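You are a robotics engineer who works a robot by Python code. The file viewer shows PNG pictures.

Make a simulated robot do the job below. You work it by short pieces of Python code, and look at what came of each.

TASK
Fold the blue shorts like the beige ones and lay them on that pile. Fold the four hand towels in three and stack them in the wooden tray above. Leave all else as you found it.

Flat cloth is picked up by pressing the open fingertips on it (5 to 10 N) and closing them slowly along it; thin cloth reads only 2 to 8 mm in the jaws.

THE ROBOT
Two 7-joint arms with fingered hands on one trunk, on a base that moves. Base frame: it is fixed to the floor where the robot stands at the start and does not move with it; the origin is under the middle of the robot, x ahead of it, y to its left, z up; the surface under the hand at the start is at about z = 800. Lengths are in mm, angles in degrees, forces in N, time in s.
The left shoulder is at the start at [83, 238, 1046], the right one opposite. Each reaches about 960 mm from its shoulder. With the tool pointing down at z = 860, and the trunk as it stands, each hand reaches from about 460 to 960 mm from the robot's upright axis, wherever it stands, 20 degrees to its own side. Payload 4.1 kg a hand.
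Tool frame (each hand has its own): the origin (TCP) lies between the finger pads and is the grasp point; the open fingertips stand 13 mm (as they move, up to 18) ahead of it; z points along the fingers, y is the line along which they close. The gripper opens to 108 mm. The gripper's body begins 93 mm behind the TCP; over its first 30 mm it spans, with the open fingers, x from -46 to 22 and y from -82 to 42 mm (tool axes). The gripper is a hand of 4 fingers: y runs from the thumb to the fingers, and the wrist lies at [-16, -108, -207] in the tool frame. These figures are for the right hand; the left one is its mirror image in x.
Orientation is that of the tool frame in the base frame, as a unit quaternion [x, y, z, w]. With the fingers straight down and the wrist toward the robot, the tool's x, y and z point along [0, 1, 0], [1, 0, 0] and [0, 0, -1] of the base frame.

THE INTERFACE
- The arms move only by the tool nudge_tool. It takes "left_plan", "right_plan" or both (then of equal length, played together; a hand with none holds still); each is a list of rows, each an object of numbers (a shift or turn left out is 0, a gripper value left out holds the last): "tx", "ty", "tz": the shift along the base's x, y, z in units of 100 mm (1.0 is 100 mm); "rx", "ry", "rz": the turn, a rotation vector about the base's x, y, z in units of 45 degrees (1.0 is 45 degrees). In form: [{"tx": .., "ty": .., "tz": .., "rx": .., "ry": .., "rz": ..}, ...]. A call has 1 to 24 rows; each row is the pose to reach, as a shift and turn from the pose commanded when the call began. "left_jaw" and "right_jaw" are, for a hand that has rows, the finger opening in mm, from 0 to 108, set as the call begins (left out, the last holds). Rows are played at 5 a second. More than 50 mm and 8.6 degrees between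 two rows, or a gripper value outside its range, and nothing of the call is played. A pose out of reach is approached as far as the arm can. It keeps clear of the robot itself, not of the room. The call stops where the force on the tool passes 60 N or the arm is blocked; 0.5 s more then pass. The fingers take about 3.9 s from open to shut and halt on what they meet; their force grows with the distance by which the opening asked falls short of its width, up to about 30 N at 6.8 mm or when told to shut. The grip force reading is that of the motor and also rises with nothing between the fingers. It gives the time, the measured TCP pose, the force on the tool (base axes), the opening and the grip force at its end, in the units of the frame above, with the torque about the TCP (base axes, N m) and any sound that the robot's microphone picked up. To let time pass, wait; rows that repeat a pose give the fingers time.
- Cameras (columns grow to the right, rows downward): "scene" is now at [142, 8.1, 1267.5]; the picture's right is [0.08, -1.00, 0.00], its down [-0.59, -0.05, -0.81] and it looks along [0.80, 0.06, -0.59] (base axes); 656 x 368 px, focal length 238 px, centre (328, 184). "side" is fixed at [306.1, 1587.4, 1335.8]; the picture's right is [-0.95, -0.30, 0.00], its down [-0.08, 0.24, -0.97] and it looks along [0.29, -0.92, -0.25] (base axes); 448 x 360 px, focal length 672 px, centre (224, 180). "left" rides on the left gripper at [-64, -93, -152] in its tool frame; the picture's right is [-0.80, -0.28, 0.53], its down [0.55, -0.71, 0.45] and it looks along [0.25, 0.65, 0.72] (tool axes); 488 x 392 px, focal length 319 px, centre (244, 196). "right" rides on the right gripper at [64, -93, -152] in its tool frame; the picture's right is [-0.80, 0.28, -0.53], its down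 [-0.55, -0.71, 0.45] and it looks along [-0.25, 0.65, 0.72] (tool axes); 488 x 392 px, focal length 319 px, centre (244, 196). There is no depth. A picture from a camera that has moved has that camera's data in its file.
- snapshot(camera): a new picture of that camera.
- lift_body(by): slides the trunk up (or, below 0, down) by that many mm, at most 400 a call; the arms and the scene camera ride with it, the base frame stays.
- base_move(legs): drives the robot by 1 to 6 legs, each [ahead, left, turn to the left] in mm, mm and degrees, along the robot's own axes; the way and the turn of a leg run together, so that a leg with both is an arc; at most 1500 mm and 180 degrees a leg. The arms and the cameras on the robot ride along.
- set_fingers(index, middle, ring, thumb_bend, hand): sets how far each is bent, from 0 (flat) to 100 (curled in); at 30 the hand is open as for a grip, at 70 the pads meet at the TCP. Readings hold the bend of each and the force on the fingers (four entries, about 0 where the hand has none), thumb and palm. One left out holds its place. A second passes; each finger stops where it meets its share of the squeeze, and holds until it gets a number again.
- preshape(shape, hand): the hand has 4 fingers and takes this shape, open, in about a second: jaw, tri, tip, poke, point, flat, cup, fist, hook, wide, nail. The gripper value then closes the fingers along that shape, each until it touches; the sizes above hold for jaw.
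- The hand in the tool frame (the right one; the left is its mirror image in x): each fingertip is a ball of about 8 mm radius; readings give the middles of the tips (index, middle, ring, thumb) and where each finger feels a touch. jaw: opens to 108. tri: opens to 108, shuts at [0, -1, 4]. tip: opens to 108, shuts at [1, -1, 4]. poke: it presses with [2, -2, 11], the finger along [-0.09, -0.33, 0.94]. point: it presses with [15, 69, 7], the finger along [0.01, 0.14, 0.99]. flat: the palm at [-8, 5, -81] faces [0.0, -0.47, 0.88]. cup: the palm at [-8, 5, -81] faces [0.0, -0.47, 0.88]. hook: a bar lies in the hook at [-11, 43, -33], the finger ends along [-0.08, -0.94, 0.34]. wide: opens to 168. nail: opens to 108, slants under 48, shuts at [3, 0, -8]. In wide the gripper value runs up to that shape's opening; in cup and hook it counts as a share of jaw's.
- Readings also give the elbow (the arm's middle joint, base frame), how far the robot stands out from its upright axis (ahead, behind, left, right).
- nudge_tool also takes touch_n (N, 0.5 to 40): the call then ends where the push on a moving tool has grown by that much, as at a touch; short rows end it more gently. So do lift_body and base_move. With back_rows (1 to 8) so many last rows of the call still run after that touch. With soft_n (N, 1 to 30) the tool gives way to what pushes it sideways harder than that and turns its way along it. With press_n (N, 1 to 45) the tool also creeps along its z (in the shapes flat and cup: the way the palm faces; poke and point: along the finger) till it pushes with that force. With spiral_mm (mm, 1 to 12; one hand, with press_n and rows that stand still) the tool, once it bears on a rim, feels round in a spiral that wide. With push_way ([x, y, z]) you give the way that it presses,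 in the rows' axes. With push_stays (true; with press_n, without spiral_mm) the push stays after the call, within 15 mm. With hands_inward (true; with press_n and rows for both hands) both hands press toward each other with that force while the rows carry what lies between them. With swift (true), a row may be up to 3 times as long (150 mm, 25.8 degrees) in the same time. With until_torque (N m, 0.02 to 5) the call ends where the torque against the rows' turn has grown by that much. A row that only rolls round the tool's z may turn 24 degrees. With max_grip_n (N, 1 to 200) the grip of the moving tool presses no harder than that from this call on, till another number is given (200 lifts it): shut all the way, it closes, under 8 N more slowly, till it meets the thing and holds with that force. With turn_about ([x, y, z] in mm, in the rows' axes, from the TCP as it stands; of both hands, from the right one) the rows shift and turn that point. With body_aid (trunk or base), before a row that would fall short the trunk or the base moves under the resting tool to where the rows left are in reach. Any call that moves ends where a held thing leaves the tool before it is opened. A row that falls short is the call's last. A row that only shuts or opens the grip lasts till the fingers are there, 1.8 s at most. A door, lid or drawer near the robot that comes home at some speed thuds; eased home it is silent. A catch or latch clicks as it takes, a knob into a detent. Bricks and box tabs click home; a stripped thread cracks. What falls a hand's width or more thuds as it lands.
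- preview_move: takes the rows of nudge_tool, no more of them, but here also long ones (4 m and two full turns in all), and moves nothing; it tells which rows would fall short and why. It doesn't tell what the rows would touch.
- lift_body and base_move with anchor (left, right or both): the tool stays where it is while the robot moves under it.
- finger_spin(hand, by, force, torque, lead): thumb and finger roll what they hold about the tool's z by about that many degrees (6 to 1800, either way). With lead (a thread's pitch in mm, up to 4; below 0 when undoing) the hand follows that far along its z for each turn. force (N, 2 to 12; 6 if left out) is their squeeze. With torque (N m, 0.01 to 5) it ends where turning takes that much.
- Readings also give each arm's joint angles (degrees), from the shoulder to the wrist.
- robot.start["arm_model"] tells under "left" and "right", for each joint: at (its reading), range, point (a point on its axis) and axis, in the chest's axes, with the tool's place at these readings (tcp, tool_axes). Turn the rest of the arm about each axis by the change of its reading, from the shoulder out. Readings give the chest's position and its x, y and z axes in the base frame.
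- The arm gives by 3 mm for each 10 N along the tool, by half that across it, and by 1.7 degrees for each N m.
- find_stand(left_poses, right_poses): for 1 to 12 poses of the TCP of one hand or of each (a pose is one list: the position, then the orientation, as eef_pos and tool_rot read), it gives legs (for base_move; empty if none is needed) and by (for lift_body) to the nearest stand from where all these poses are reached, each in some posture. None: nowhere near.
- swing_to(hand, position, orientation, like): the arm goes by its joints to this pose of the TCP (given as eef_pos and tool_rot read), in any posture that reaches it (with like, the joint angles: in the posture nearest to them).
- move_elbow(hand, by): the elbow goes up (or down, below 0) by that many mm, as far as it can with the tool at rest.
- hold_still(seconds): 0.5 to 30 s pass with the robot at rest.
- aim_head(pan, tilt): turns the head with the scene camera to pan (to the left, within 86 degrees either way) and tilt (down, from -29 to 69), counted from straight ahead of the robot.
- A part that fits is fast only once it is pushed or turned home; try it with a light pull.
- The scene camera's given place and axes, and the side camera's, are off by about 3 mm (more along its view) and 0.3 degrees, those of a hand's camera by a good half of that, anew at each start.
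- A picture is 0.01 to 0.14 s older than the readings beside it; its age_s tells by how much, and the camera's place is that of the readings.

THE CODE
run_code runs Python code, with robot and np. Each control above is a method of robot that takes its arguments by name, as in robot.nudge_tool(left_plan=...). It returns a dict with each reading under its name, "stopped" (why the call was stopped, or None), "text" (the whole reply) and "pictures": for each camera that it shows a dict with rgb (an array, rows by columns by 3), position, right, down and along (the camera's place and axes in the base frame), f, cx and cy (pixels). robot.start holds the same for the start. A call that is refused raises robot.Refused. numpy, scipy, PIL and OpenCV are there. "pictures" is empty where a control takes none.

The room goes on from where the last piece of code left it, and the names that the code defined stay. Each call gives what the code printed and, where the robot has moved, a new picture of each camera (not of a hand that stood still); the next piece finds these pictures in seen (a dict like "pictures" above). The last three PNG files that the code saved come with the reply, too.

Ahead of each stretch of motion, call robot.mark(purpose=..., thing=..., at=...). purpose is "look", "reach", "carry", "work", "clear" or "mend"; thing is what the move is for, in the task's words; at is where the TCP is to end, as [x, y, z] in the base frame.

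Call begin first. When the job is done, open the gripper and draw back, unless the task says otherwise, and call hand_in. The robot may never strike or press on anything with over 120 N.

Request:
begin()

```text
The code runs in /workdir/runs/start0.
clock: 0.0
left_eef_pos: [561.2, 374.0, 960.2]
left_tool_rot: [0.707, 0.707, -0.001, 0.0]
left_ft_force: [0.0, 0.0, 0.0]
left_torque: [0.0, 0.0, 0.0]
left_finger_gap: 107.5
left_grip_force: 0.1
left_shape: jaw
left_bend: [30.0, 30.0, 30.0, 30.0]
left_finger forces: [0.0, 0.0, 0.0, 0.0, 0.1, 0.1]
left_fingertips: [[-8.8, 61.0, 3.6], [9.9, 62.2, 3.9], [28.4, 61.4, -0.4], [6.5, -61.0, 1.6]]
left_joint angles: [35.6, 73.6, -8.8, 130.9, 67.5, -94.6, 51.1]
left_elbow: [234.0, 587.0, 989.0]
right_eef_pos: [550.7, -110.6, 957.9]
right_tool_rot: [0.707, 0.707, -0.001, 0.001]
right_ft_force: [0.0, 0.0, 0.0]
right_torque: [0.0, 0.0, 0.0]
right_finger_gap: 107.9
right_grip_force: 0.1
right_shape: jaw
right_bend: [30.0, 30.0, 30.0, 30.0]
right_finger forces: [0.1, 0.0, 0.1, 0.0, 0.0, 0.0]
right_fingertips: [[8.7, 60.9, 3.8], [-9.6, 62.4, 4.5], [-28.1, 62.2, 0.2], [-6.5, -61.0, 2.0]]
right_joint angles: [83.1, 56.6, -51.9, 116.6, -112.1, 96.4, -107.2]
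right_elbow: [403.0, -453.0, 1109.0]
trunk travel left (down, up): [-548.0, 392.0]
robot x, y, heading: [0.6, 1.8, 0.3]
stands out: [640.0, 290.0, 670.0, 530.0]
chest position: [3.9, 0.8, 1041.5]
chest axes: [[1.0, 0.0, -0.0038], [0.0, 1.0, -0.0009], [0.0038, 0.0009, 1.0]]
head pan, tilt: [4.6, 36.1]
at 0 s; pictures: scene, right, left, side
```

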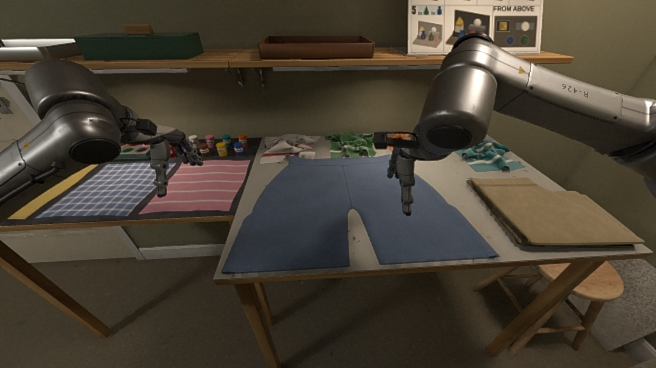

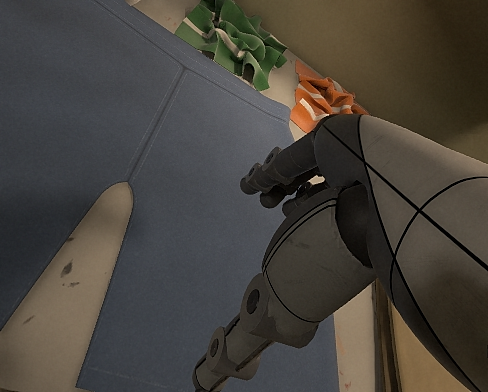

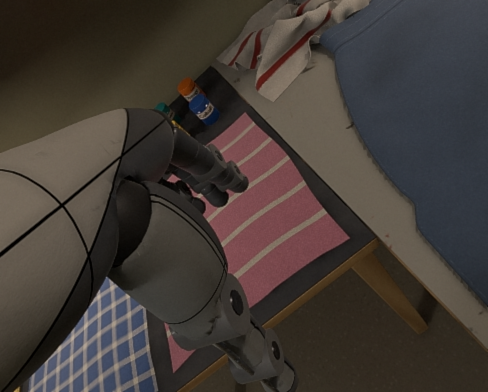

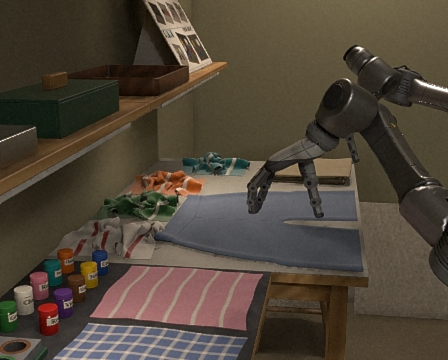

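```python
from PIL import Image
import json
print(robot.start.keys())
for k,v in robot.start['pictures'].items():
    print(k,{a:(b if a!='rgb' else b.shape) for a,b in v.items()})
print(robot.start['arm_model'])
def save(p,name,scale=2,box=None):
    im=Image.fromarray(p['rgb'])
    if box: im=im.crop(box)
    im=im.resize((int(im.width*scale),int(im.height*scale)),Image.LANCZOS); im.save(name)
save(robot.start['pictures']['scene'],'a.png',2.5)
save(robot.start['pictures']['side'],'b.png',3)
```

```text
dict_keys(['stopped', 'text', 'clock', 'left_eef_pos', 'left_tool_rot', 'left_ft_force', 'left_torque', 'left_finger_gap', 'left_grip_force', 'left_shape', 'left_bend', 'left_finger forces', 'left_fingertips', 'left_joint angles', 'left_elbow', 'right_eef_pos', 'right_tool_rot', 'right_ft_force', 'right_torque', 'right_finger_gap', 'right_grip_force', 'right_shape', 'right_bend', 'right_finger forces', 'right_fingertips', 'right_joint angles', 'right_elbow', 'trunk travel left (down, up)', 'robot x, y, heading', 'stands out', 'chest position', 'chest axes', 'head pan, tilt', 'pictures', 'arm_model'])
scene {'position': array([ 142. ,    8.1, 1267.5]), 'right': array([ 8.000e-02, -9.968e-01,  6.000e-04]), 'down': array([-0.5901, -0.0478, -0.8059]), 'along': array([ 0.8034,  0.0641, -0.592 ]), 'f': 237.6, 'cx': 328.0, 'cy': 184.0, 'age_s': 0.019, 'rgb': (368, 656, 3)}
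right {'position': array([ 457.4,  -45.9, 1109.8]), 'right': array([ 0.2848, -0.7972,  0.5323]), 'down': array([-0.7052, -0.5504, -0.447 ]), 'along': array([ 0.6493, -0.2481, -0.719 ]), 'f': 319.2, 'cx': 244.0, 'cy': 196.0, 'age_s': 0.028, 'rgb': (392, 488, 3)}
left {'position': array([ 468.6,  309.7, 1111.2]), 'right': array([-0.2834, -0.7985, -0.5313]), 'down': array([-0.7075,  0.548 , -0.4462]), 'along': array([ 0.6474,  0.2494, -0.7202]), 'f': 319.2, 'cx': 244.0, 'cy': 196.0, 'age_s': 0.039, 'rgb': (392, 488, 3)}
side {'position': array([ 306.1, 1587.4, 1335.8]), 'right': array([-0.9533, -0.3019,  0.    ]), 'down': array([-0.0756,  0.2386, -0.9682]), 'along': array([ 0.2923, -0.923 , -0.2503]), 'f': 671.8, 'cx': 224.0, 'cy': 180.0, 'age_s': 0.037, 'rgb': (360, 448, 3)}
{'left': {'at': [35.63, 73.64, -8.81, 130.93, 67.54, -94.55, 51.06], 'range': [[-66.0, 170.0], [-23.0, 147.0], [-147.0, 147.0], [2.0, 144.0], [-164.0, 164.0], [-115.0, 115.0], [-172.0, 172.0]], 'point': [[66.1, 164.7, 0.7], [78.7, 237.1, 4.7], [115.8, 343.8, -16.1], [229.9, 585.9, -51.0], [303.3, 521.5, 0.3], [444.7, 388.4, 130.3], [478.0, 388.5, 86.6]], 'axis': [[0.0011, -0.9551, -0.2964], [0.8107, -0.1726, 0.5594], [-0.3226, -0.9291, 0.1809], [0.3585, -0.2968, -0.8851], [-0.4504, 0.7754, -0.4425], [-0.6187, -0.6284, -0.4715], [-0.6059, -0.0004, 0.7955]], 'slides': [False, False, False, False, False, False, False], 'tcp': [554.0, 372.3, -76.1], 'tool_axes': [[-0.0001, 1.0, 0.0004], [1.0, 0.0001, 0.0052], [0.0052, 0.0004, -1.0]]}, 'right': {'at': [83.06, 56.61, -51.91, 116.62, -112.14, 96.41, -107.23], 'range': [[-66.0, 170.0], [-23.0, 147.0], [-147.0, 147.0], [2.0, 144.0], [-164.0, 164.0], [-115.0, 115.0], [-172.0, 172.0]], 'point': [[66.1, -166.6, 0.4], [87.6, -234.5, 18.7], [175.6, -307.4, 30.3], [399.0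, -454.0, 68.3], [446.2, -361.1, 104.4], [433.9, -128.7, 126.8], [467.3, -128.7, 83.1]], 'axis': [[-0.0011, -0.9556, 0.2947], [-0.1173, -0.2925, -0.949], [0.7665, -0.6343, 0.1008], [-0.2972, -0.2112, 0.9312], [0.1656, 0.949, 0.2681], [-0.759, 0.2963, -0.5798], [0.6072, 0.0008, -0.7945]], 'slides': [False, False, False, False, False, False, False], 'tcp': [543.5, -112.3, -79.4], 'tool_axes': [[-0.0004, 1.0, 0.0007], [1.0, 0.0004, 0.0068], [0.0068, 0.0007, -1.0]]}}
at 0 s; pictures: a.png, b.png
```

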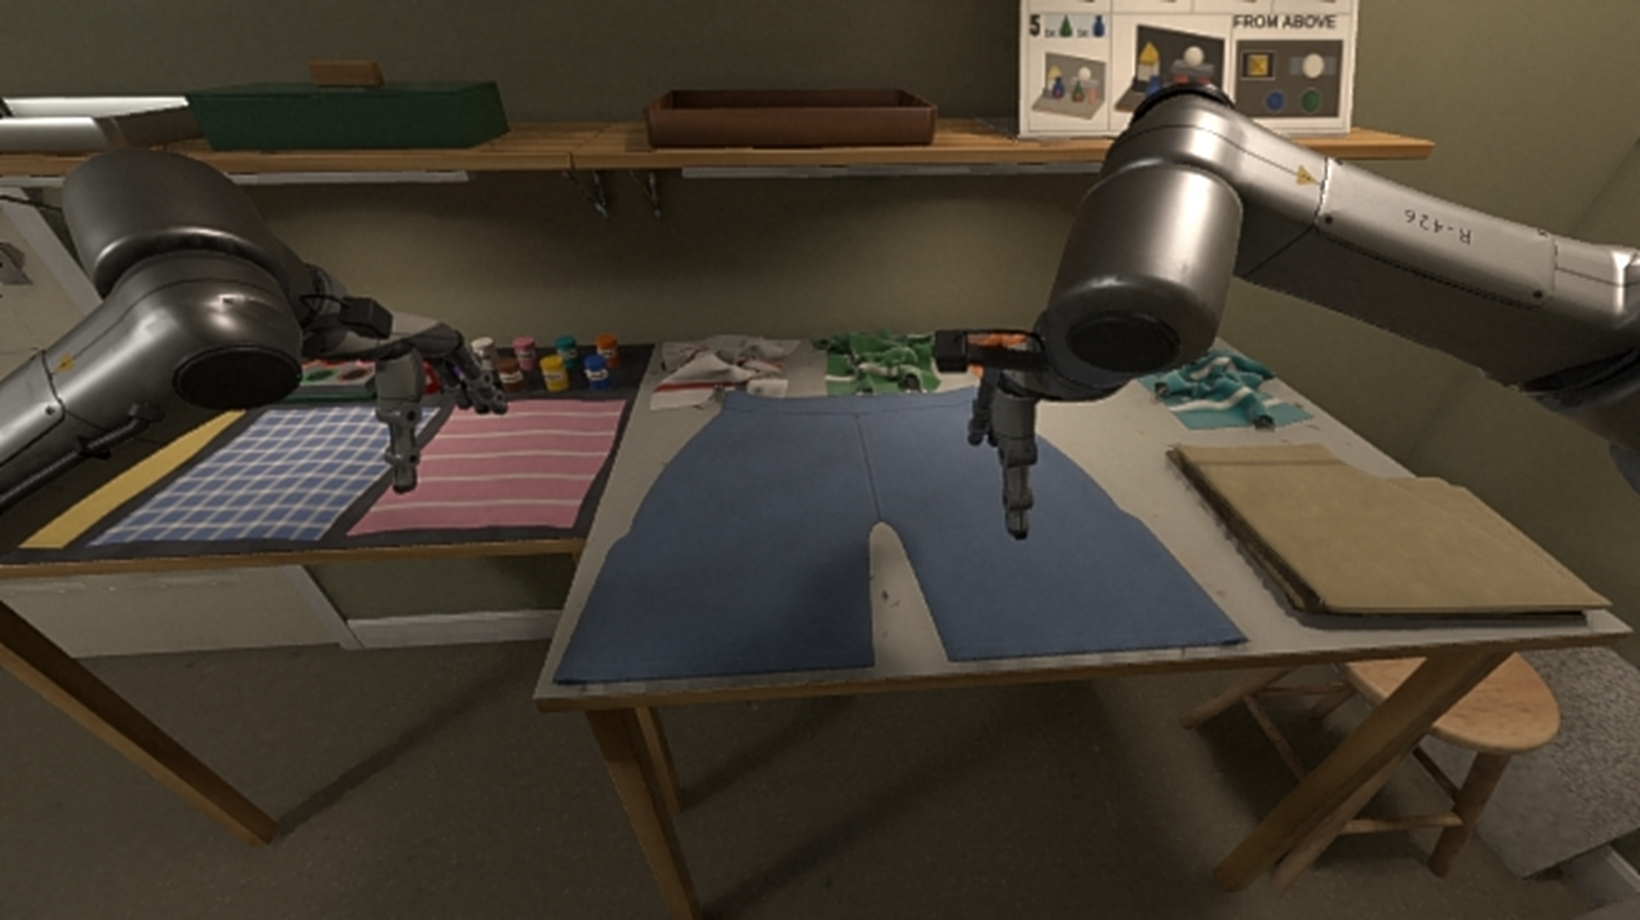

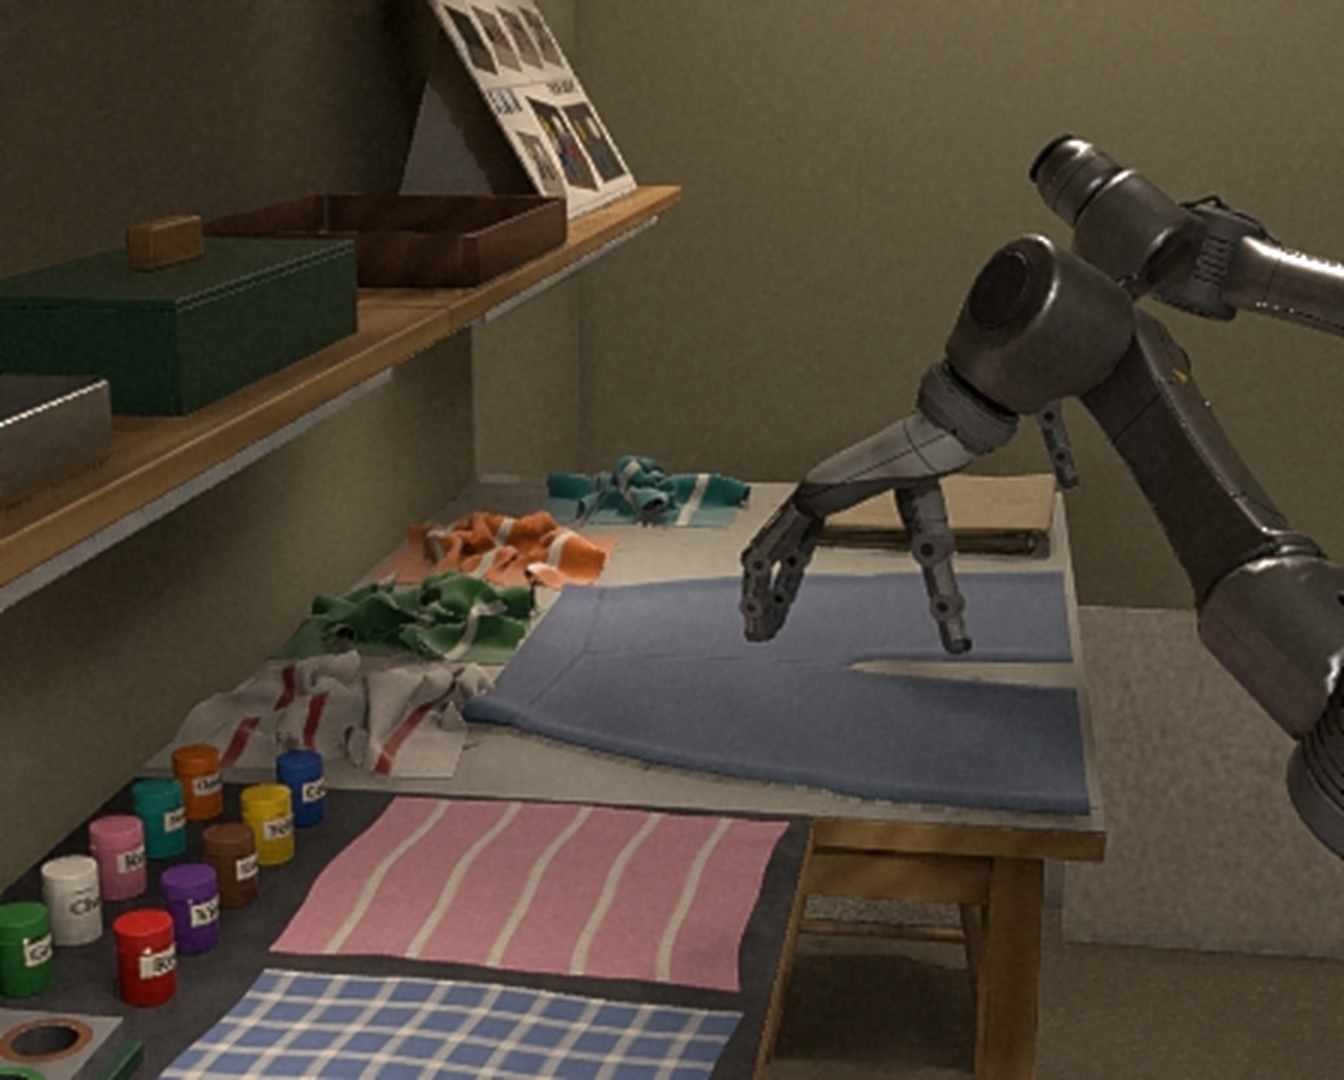

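```python
import cv2
from PIL import ImageDraw
def ray(p,u,v):
    d=p['along']+p['right']*(u-p['cx'])/p['f']+p['down']*(v-p['cy'])/p['f']
    return np.array(p['position']),d/np.linalg.norm(d)
def bp(p,u,v,z=800):
    o,d=ray(p,u,v); return o+d*(z-o[2])/d[2]
def proj(p,X):
    X=np.asarray(X,float)-p['position']
    a=X@p['along']
    return np.stack([p['cx']+p['f']*(X@p['right'])/a,p['cy']+p['f']*(X@p['down'])/a],-1)
def tri(obs):
    A=np.zeros((3,3));b=np.zeros(3)
    for p,u,v in obs:
        o,d=ray(p,u,v);M=np.eye(3)-np.outer(d,d);A+=M;b+=M@o
    X=np.linalg.solve(A,b)
    return X,[np.round(proj(p,X)-[u,v],1) for p,u,v in obs]
def top(p,name=None,z=800,xr=(300,1100),yr=(-850,450),s=1.2,grid=100,gain=1.3):
    W=int((yr[1]-yr[0])*s);H=int((xr[1]-xr[0])*s)
    ys=yr[1]-(np.arange(W)+.5)/s; xs=xr[1]-(np.arange(H)+.5)/s
    X,Y=np.meshgrid(xs,ys,indexing='ij')
    P=np.stack([X,Y,np.full_like(X,z)],-1)
    uv=proj(p,P).astype(np.float32)
    bad=((P-p['position'])@p['along'])<=1
    uv[bad]=-100
    im=cv2.remap(p['rgb'],uv[...,0]-.5,uv[...,1]-.5,cv2.INTER_CUBIC)
    im=np.clip(im*float(gain),0,255).astype(np.uint8)
    raw=im.copy()
    I=Image.fromarray(im);d=ImageDraw.Draw(I,'RGBA')
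    if grid:
        for x in range(int(np.ceil(xr[0]/grid))*grid,int(xr[1])+1,grid):
            r=(xr[1]-x)*s;d.line([(0,r),(W,r)],fill=(255,255,0,70));d.text((2,r+1),str(x),fill=(255,255,0,255))
        for y in range(int(np.ceil(yr[0]/grid))*grid,int(yr[1])+1,grid):
            c=(yr[1]-y)*s;d.line([(c,0),(c,H)],fill=(255,255,0,70));d.text((c+2,2),str(y),fill=(255,255,0,255))
    if name: I.save(name)
    return raw
S0=robot.start['pictures']
top(S0['scene'],'a.png');top(S0['side'],'b.png');top(S0['right'],'c.png')
```

```text
at 0 s; pictures: a.png, b.png, c.png
```

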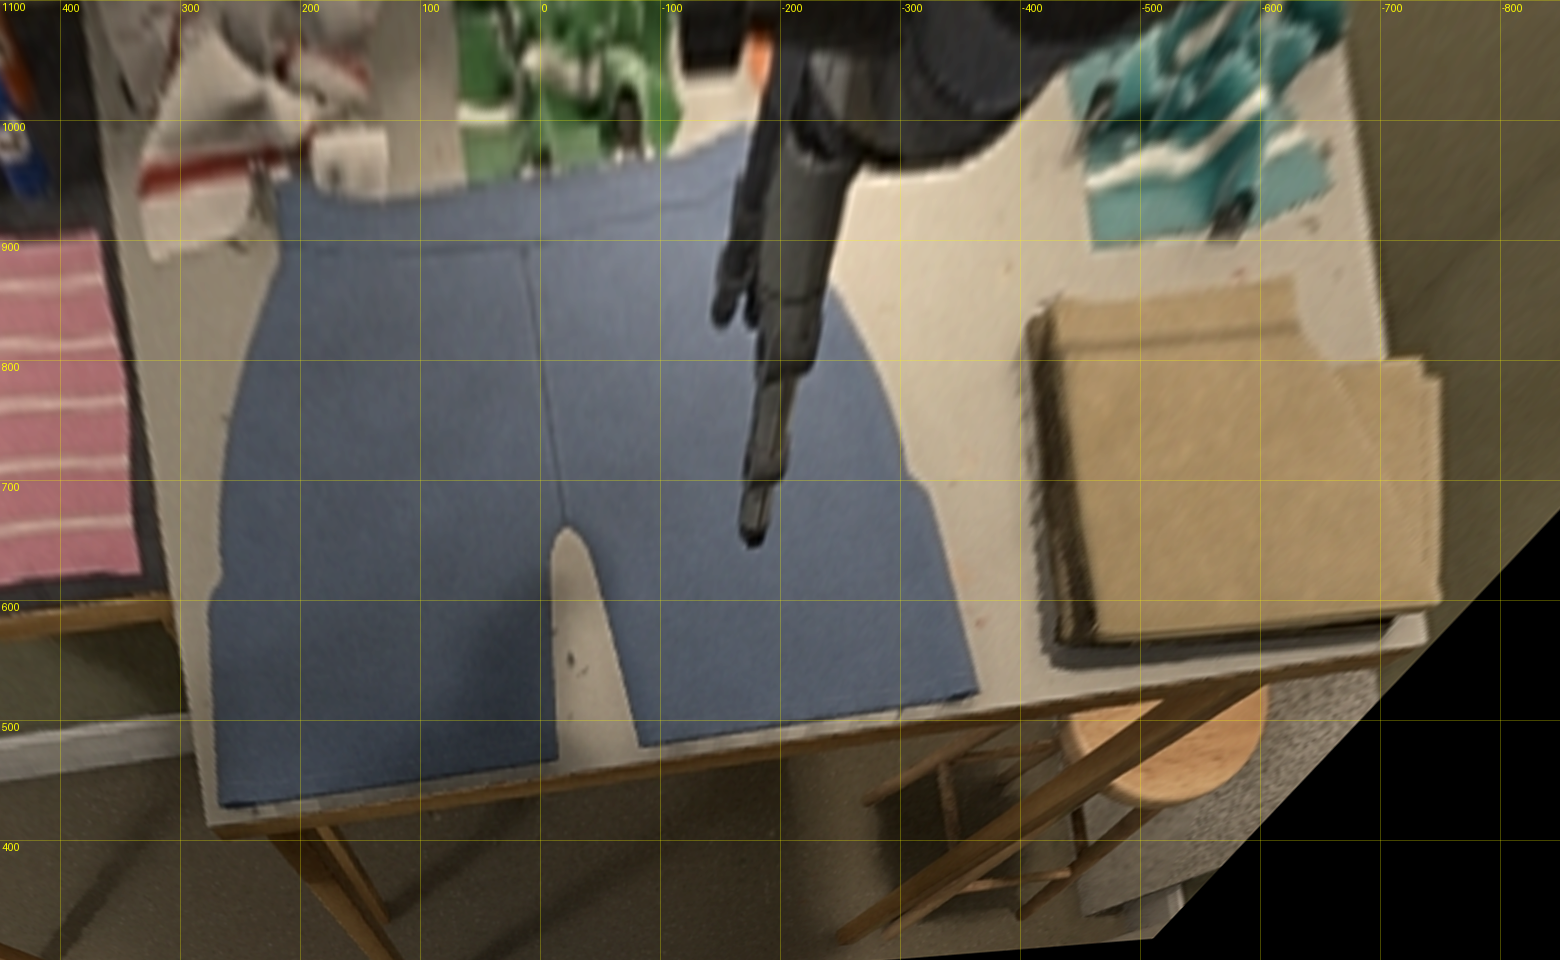

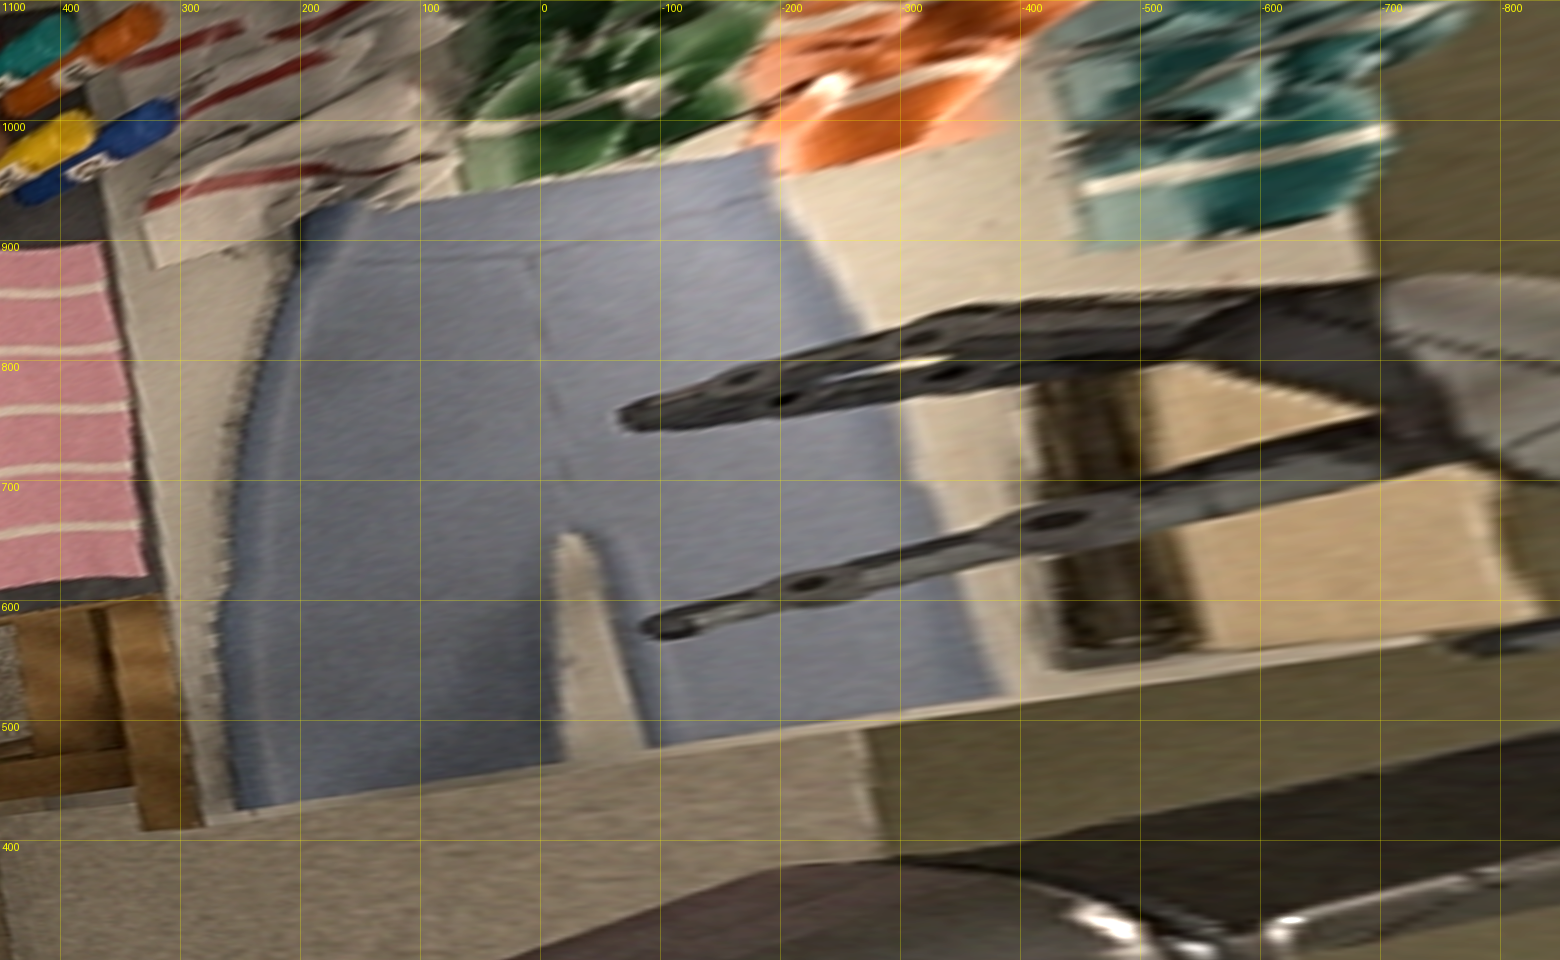

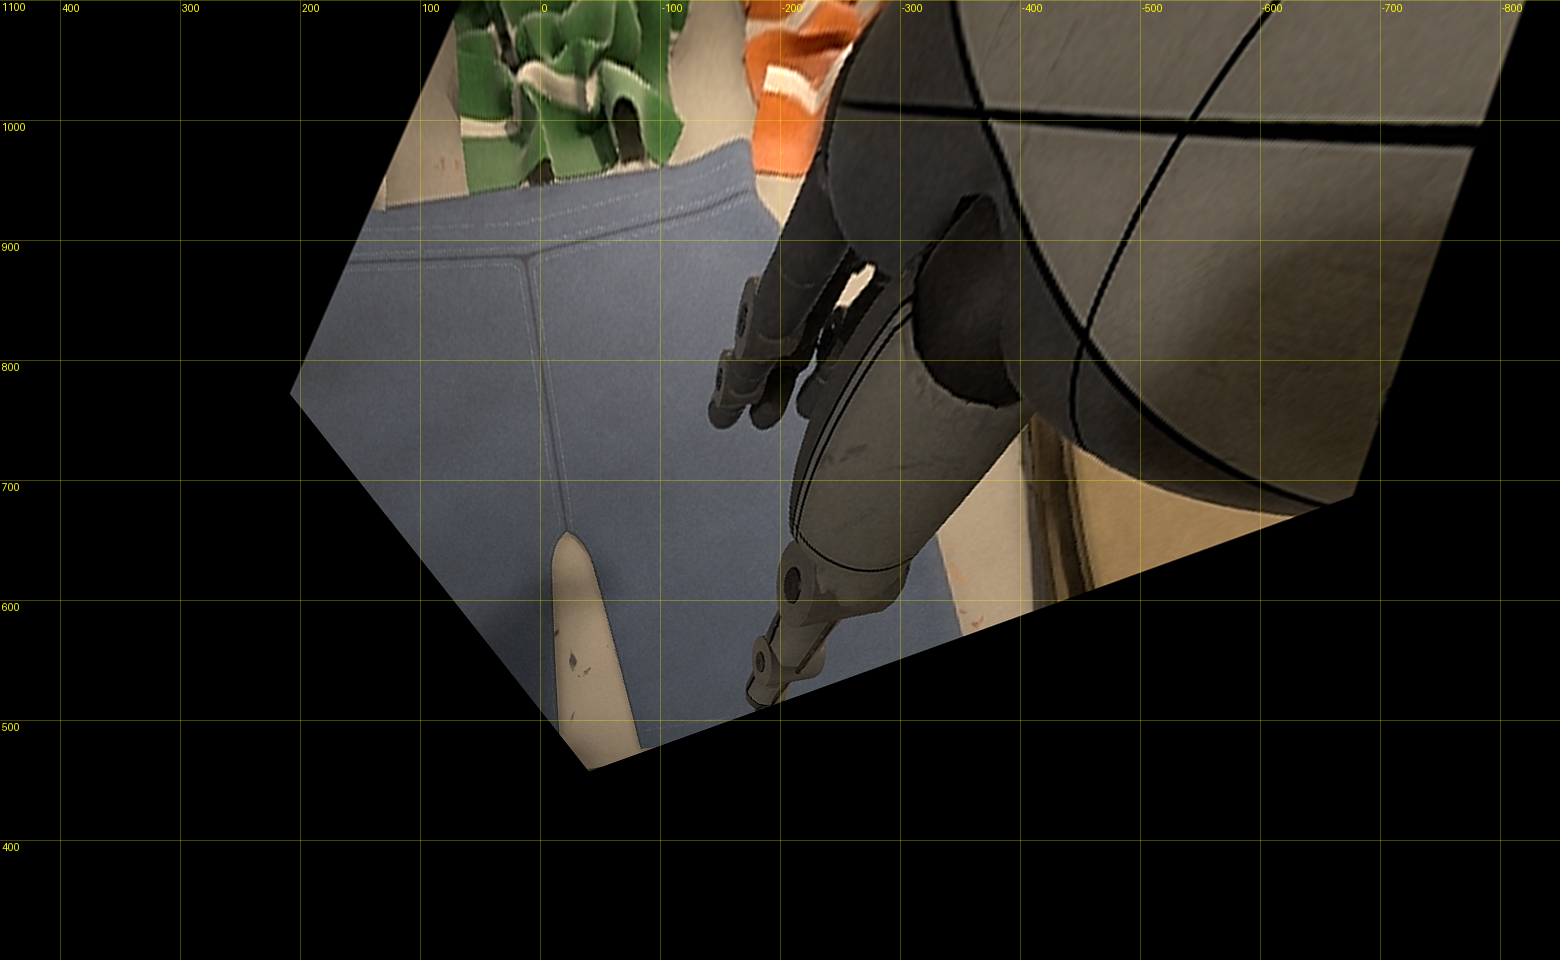

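```python
import time,datetime
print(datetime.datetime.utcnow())
robot.mark(purpose="look",thing="beige shorts pile",at=[550.7,-110.6,957.9])
r=robot.aim_head(pan=-38,tilt=36)
print(r['text'])
p1=robot.snapshot(camera='scene')['pictures']['scene']
save(p1,'a.png',2.5)
save(p1,'b.png',6,(230,120,490,290))
top(p1,'c.png',z=830,xr=(450,950),yr=(-800,-300),s=2,grid=50)
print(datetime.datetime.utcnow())
```

```text
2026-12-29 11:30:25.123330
clock: 1.5
left_eef_pos: [561.4, 373.7, 960.1]
left_tool_rot: [0.707, 0.707, -0.002, -0.001]
left_ft_force: [-0.8, -0.6, -1.0]
left_torque: [0.09, -0.2, 0.03]
left_finger_gap: 107.5
left_grip_force: 0.0
left_shape: jaw
left_bend: [30.0, 30.0, 30.0, 30.0]
left_finger forces: [0.0, 0.0, 0.0, 0.0, 0.1, 0.1]
left_fingertips: [[-8.8, 61.0, 3.6], [9.9, 62.2, 3.9], [28.4, 61.4, -0.4], [6.5, -61.0, 1.6]]
left_joint angles: [35.7, 73.6, -8.9, 130.9, 67.6, -94.6, 51.1]
left_elbow: [234.0, 587.0, 989.0]
right_eef_pos: [550.9, -110.9, 958.1]
right_tool_rot: [0.707, 0.707, -0.001, 0.0]
right_ft_force: [0.1, 0.1, 0.0]
right_torque: [0.01, 0.0, 0.0]
right_finger_gap: 107.9
right_grip_force: 0.1
right_shape: jaw
right_bend: [30.0, 30.0, 30.0, 30.0]
right_finger forces: [0.0, 0.1, 0.1, 0.0, 0.0, 0.0]
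right_fingertips: [[8.7, 60.9, 3.8], [-9.6, 62.4, 4.5], [-28.1, 62.2, 0.2], [-6.5, -61.0, 2.0]]
right_joint angles: [83.1, 56.6, -51.9, 116.5, -112.1, 96.4, -107.3]
right_elbow: [403.0, -453.0, 1109.0]
trunk travel left (down, up): [-548.0, 392.0]
robot x, y, heading: [0.6, 1.8, 0.3]
stands out: [640.0, 290.0, 670.0, 530.0]
chest position: [3.9, 0.8, 1041.5]
chest axes: [[1.0, 0.0, -0.0038], [0.0, 1.0, -0.0009], [0.0038, 0.0009, 1.0]]
head pan, tilt: [-38.0, 36.1]
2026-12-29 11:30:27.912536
at 2 s; pictures: scene, side, a.png, b.png, c.png
```

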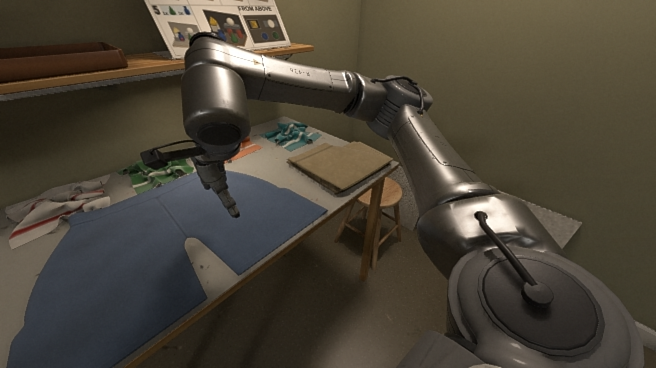

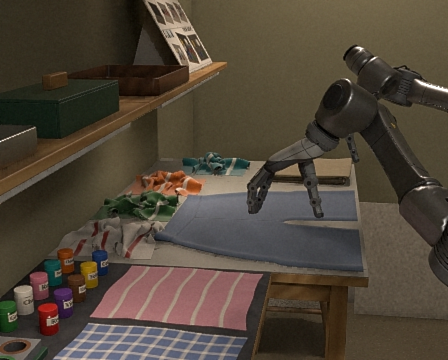

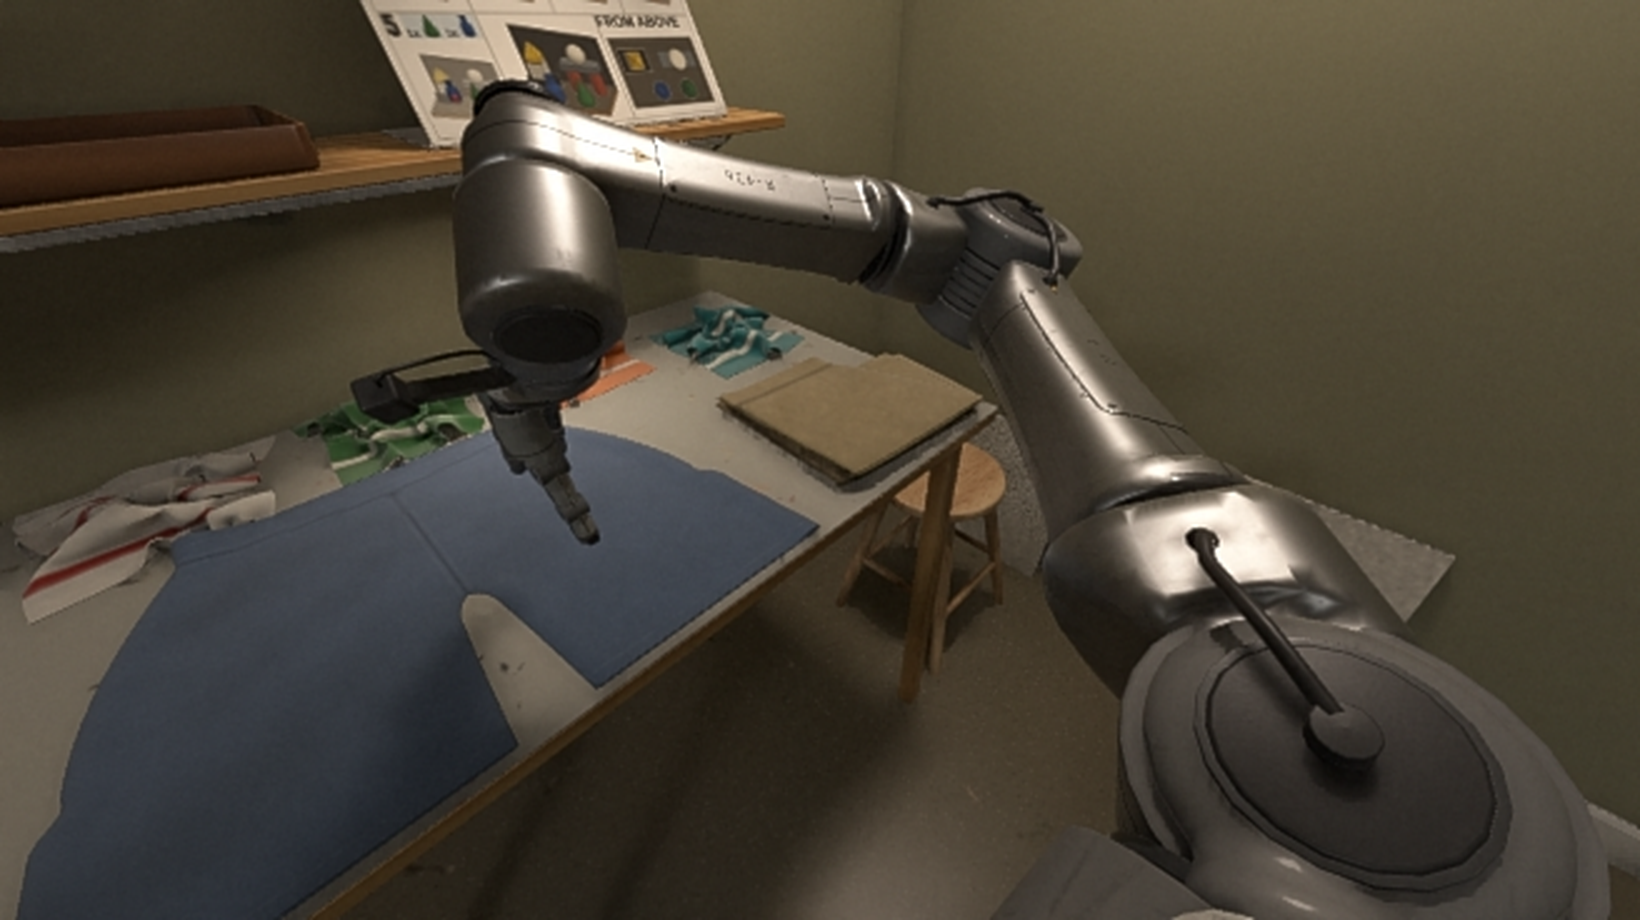

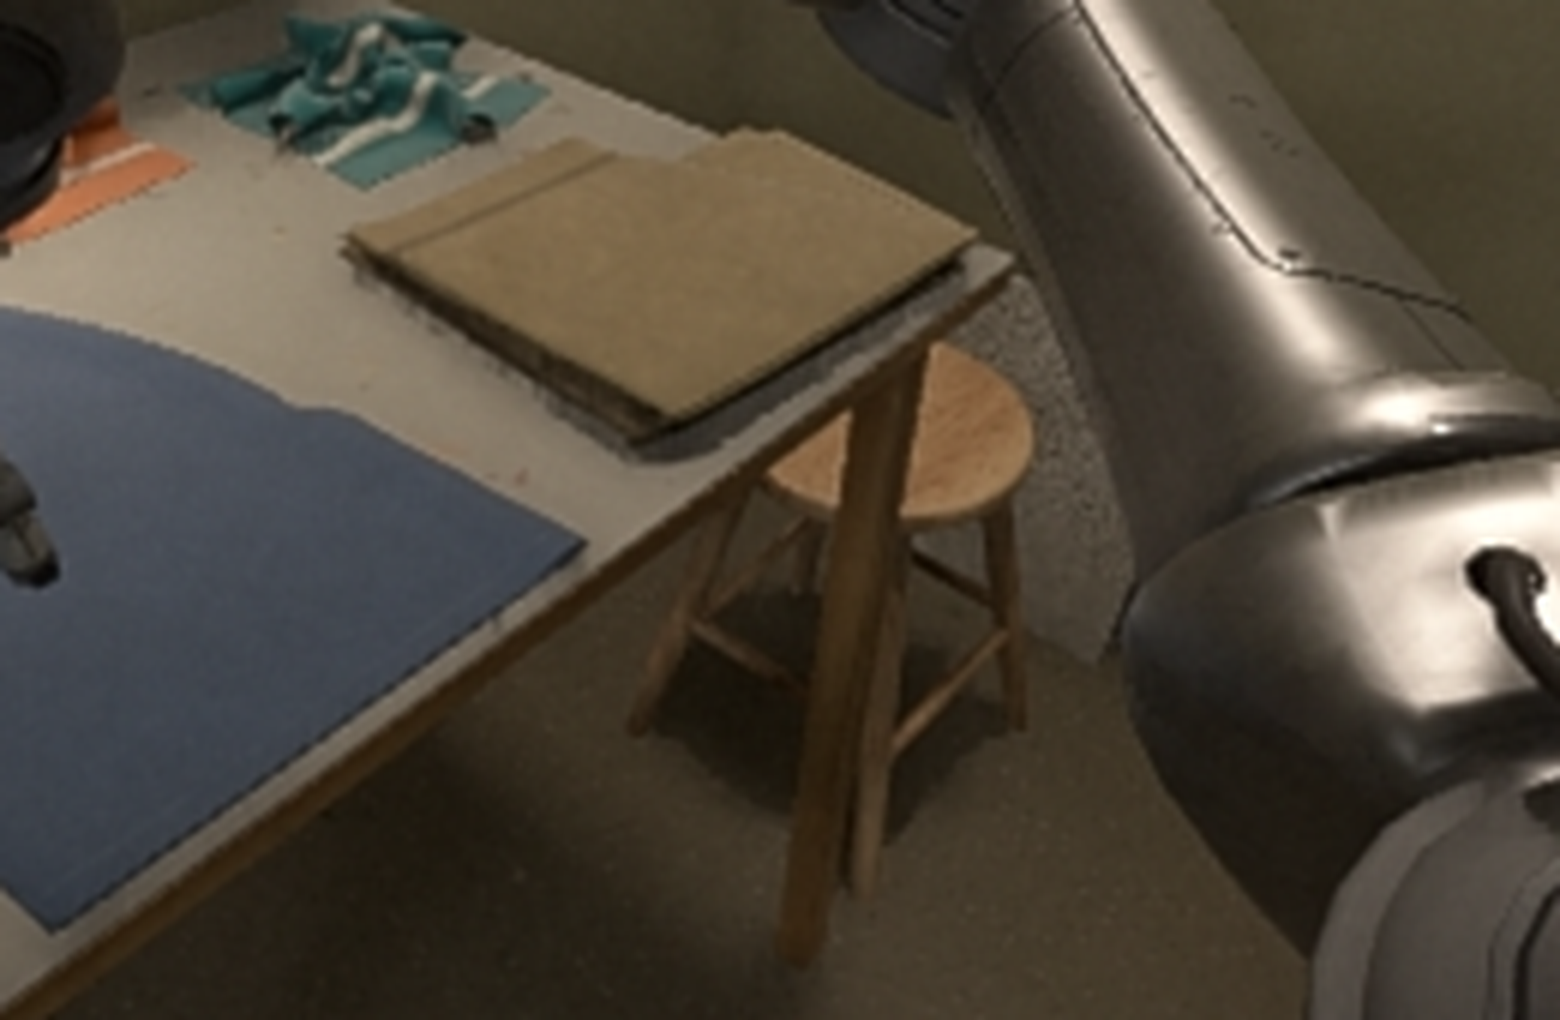

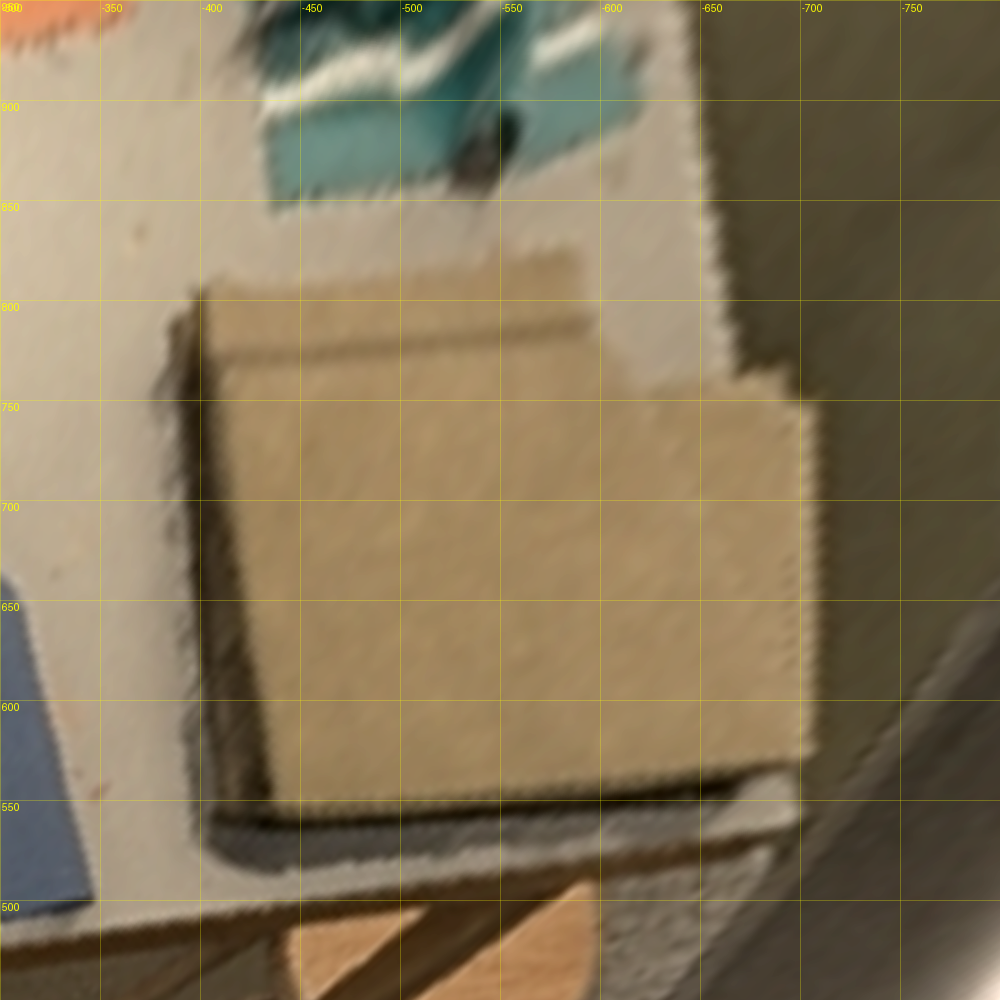

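```python
sc=S0['scene'];sd=S0['side']
def show(name,obs):
    X,e=tri(obs);print(name,np.round(X),e);return X
k=2.5;m=3
pts={}
pts['tray FL top']=show('tray FL top',[(sc,647/k,110/k),(sd,472/m,235/m)])
pts['tray FR top']=show('tray FR top',[(sc,937/k,108/k),(sd,566/m,198/m)])
pts['tray BR top']=show('tray BR top',[(sc,905/k,90/k),(sd,325/m,194/m)])
pts['tray FL bot']=show('tray FL bot',[(sc,652/k,147/k),(sd,474/m,286/m)])
pts['tray FR bot']=show('tray FR bot',[(sc,932/k,144/k),(sd,564/m,245/m)])
pts['shelf FR top']=show('shelf FR top',[(sc,1433/k,143/k),(sd,682/m,186/m)])
pts['shelf FR bot']=show('shelf FR bot',[(sc,1431/k,158/k),(sd,682/m,204/m)])
pts['table NL']=show('table NL',[(sc,535/k,699/k),(sd,1104/m,829/m)])
pts['table NR']=show('table NR',[(sc,1632/k,632/k),(sd,1058/m,490/m)])
pts['table FL']=show('table FL',[(sc,654/k,345/k),(sd,135/m,775/m)])
pts['pile NL top']=show('pile NL top',[(sc,1328/k,606/k),(sd,1047/m,528/m)])
pts['pile NR top']=show('pile NR top',[(sc,1610/k,604/k),(sd,1056/m,475/m)])
pts['hem L']=show('hem L',[(sc,554/k,682/k),(sd,1088/m,812/m)])
pts['hem R']=show('hem R',[(sc,1249/k,641/k),(sd,1064/m,573/m)])
pts['crotch']=show('crotch',[(sc,882/k,521/k),(sd,850/m,662/m)])
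pts['seam']=show('seam',[(sc,857/k,416/k),(sd,585/m,653/m)])
for n,(u,v) in dict(NL=(535/k,699/k),NR=(1632/k,632/k),FL=(654/k,345/k)).items(): print(n,bp(sc,u,v))
print('FR',bp(p1,710/k,291/k),'NR',bp(p1,998/k,407/k))
save(sd,'a.png',8,(180,140,380,260))
```

```text
tray FL top [ 876.  257. 1189.] [array([0.1, 0.8]), array([-0.1, -0.9])]
tray FR top [ 924.  -61. 1189.] [array([-0.1,  1. ]), array([-0.1, -0.9])]
tray BR top [1140.  -33. 1189.] [array([-0.1,  0.9]), array([-0.1, -1. ])]
tray FL bot [ 876.  258. 1153.] [array([0. , 0.8]), array([-0.1, -0.9])]
tray FR bot [ 927.  -60. 1150.] [array([-0.2,  1.6]), array([-0.2, -1.6])]
shelf FR top [1009. -670. 1150.] [array([-0.3,  0.5]), array([-0. , -0.4])]
shelf FR bot [1012. -680. 1130.] [array([-0.7,  1.3]), array([-0.1, -1.1])]
table NL [412. 275. 800.] [array([ 0.1, -0.3]), array([0.2, 0.2])]
table NR [ 567. -741.  799.] [array([ 0. , -1.4]), array([0.5, 0.7])]
table FL [1100.  385.  800.] [array([-0. ,  0.1]), array([-0.1, -0.2])]
pile NL top [ 544. -434.  831.] [array([ 0. , -0.2]), array([0.1, 0.1])]
pile NR top [ 568. -701.  829.] [array([-0. ,  0.3]), array([-0.1, -0.1])]
hem L [425. 262. 806.] [array([ 0. , -0.1]), array([0. , 0.1])]
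hem R [ 517. -361.  806.] [array([-0. ,  0.2]), array([-0.1, -0.1])]
crotch [657. -23. 804.] [array([-0. ,  0.2]), array([-0.1, -0.1])]
seam [885.  13. 802.] [array([-0. ,  0.3]), array([-0.2, -0.4])]
NL [411.1035706  274.93102722 800.        ]
NR [ 562.63961945 -735.99300198  800.        ]
FL [1101.65522036  385.32276026  800.        ]
FR [1263.64516741 -640.00212753  800.        ] NR [ 568.46510346 -744.41135441  800.        ]
at 2 s; pictures: a.png
```

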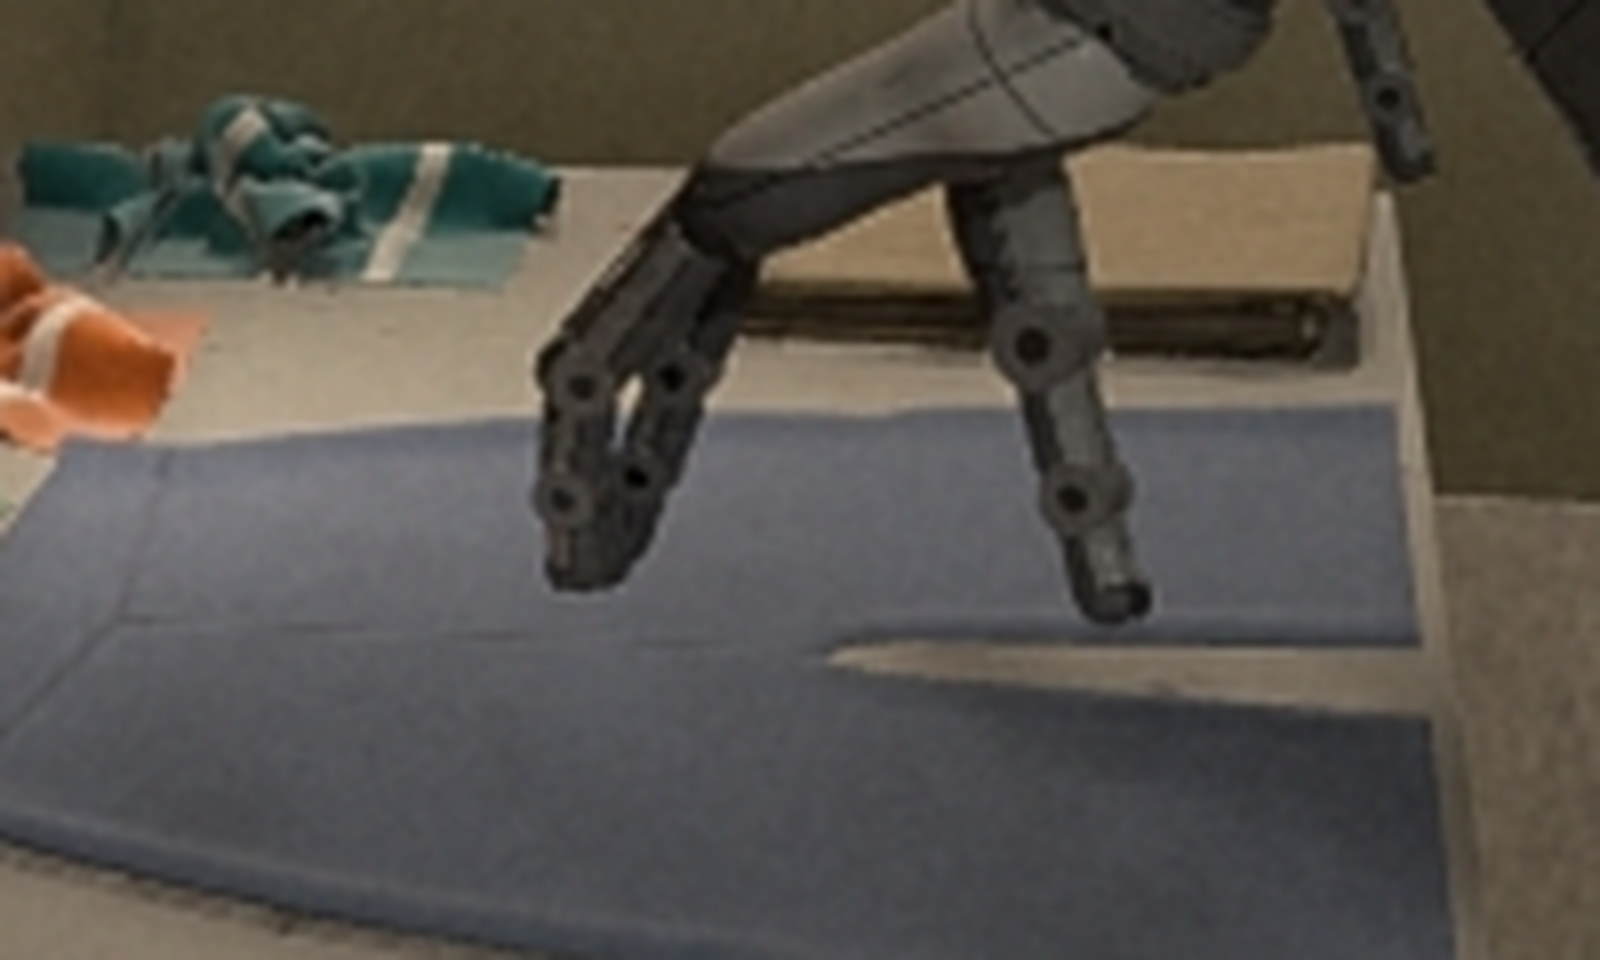

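```python
from scipy.spatial.transform import Rotation as R, Slerp
TH=np.radians(8.8)
RT=R.from_euler('z',TH).as_matrix()
def B(a,b=None,z=None):
    v=np.array(a if b is None else [a,b,z],float); return v@RT.T
def T(X): return np.asarray(X,float)@RT
def topT(p,name=None,z=800,ar=(400,1200),br=(-850,250),s=1.3,grid=50,gain=1.4,marks=()):
    W=int((br[1]-br[0])*s);H=int((ar[1]-ar[0])*s)
    bs=br[1]-(np.arange(W)+.5)/s; As=ar[1]-(np.arange(H)+.5)/s
    A_,B_=np.meshgrid(As,bs,indexing='ij')
    P=np.stack([A_,B_,np.full_like(A_,z)],-1)@RT.T
    uv=proj(p,P).astype(np.float32)
    uv[((P-p['position'])@p['along'])<=1]=-100
    im=cv2.remap(p['rgb'],uv[...,0]-.5,uv[...,1]-.5,cv2.INTER_CUBIC)
    im=np.clip(im*float(gain),0,255).astype(np.uint8)
    I=Image.fromarray(im);d=ImageDraw.Draw(I,'RGBA')
    if grid:
        for x in range(int(np.ceil(ar[0]/grid))*grid,int(ar[1])+1,grid):
            r=(ar[1]-x)*s;d.line([(0,r),(W,r)],fill=(255,255,0,90 if x%100==0 else 40));d.text((2,r+1),str(x),fill=(255,255,0,255))
        for y in range(int(np.ceil(br[0]/grid))*grid,int(br[1])+1,grid):
            c=(br[1]-y)*s;d.line([(c,0),(c,H)],fill=(255,255,0,90 if y%100==0 else 40));d.text((c+2,2),str(y),fill=(255,255,0,255))
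    for mk in marks:
        c=(br[1]-mk[1])*s;r=(ar[1]-mk[0])*s;d.ellipse([c-4,r-4,c+4,r+4],outline=(255,0,0,255))
    if name: I.save(name)
    return I
def bpT(p,u,v,z=800): return T(bp(p,u,v,z))
for k_,v in pts.items(): print(k_,np.round(T(v)))
topT(sc,'a.png',z=804)
topT(S0['left'],'b.png',z=804,ar=(600,1200),br=(-200,350),s=2)
save(sd,'c.png',7,(40,140,270,280))
```

```text
tray FL top [ 906.  120. 1189.]
tray FR top [ 904. -202. 1189.]
tray BR top [1122. -207. 1189.]
tray FL bot [ 905.  121. 1153.]
tray FR bot [ 907. -201. 1150.]
shelf FR top [ 895. -816. 1150.]
shelf FR bot [ 896. -826. 1130.]
table NL [449. 209. 800.]
table NR [ 447. -819.  799.]
table FL [1146.  212.  800.]
pile NL top [ 471. -512.  831.]
pile NR top [ 455. -779.  829.]
hem L [460. 194. 806.]
hem R [ 456. -436.  806.]
crotch [ 646. -123.  804.]
seam [ 876. -122.  802.]
at 2 s; pictures: a.png, b.png, c.png
```

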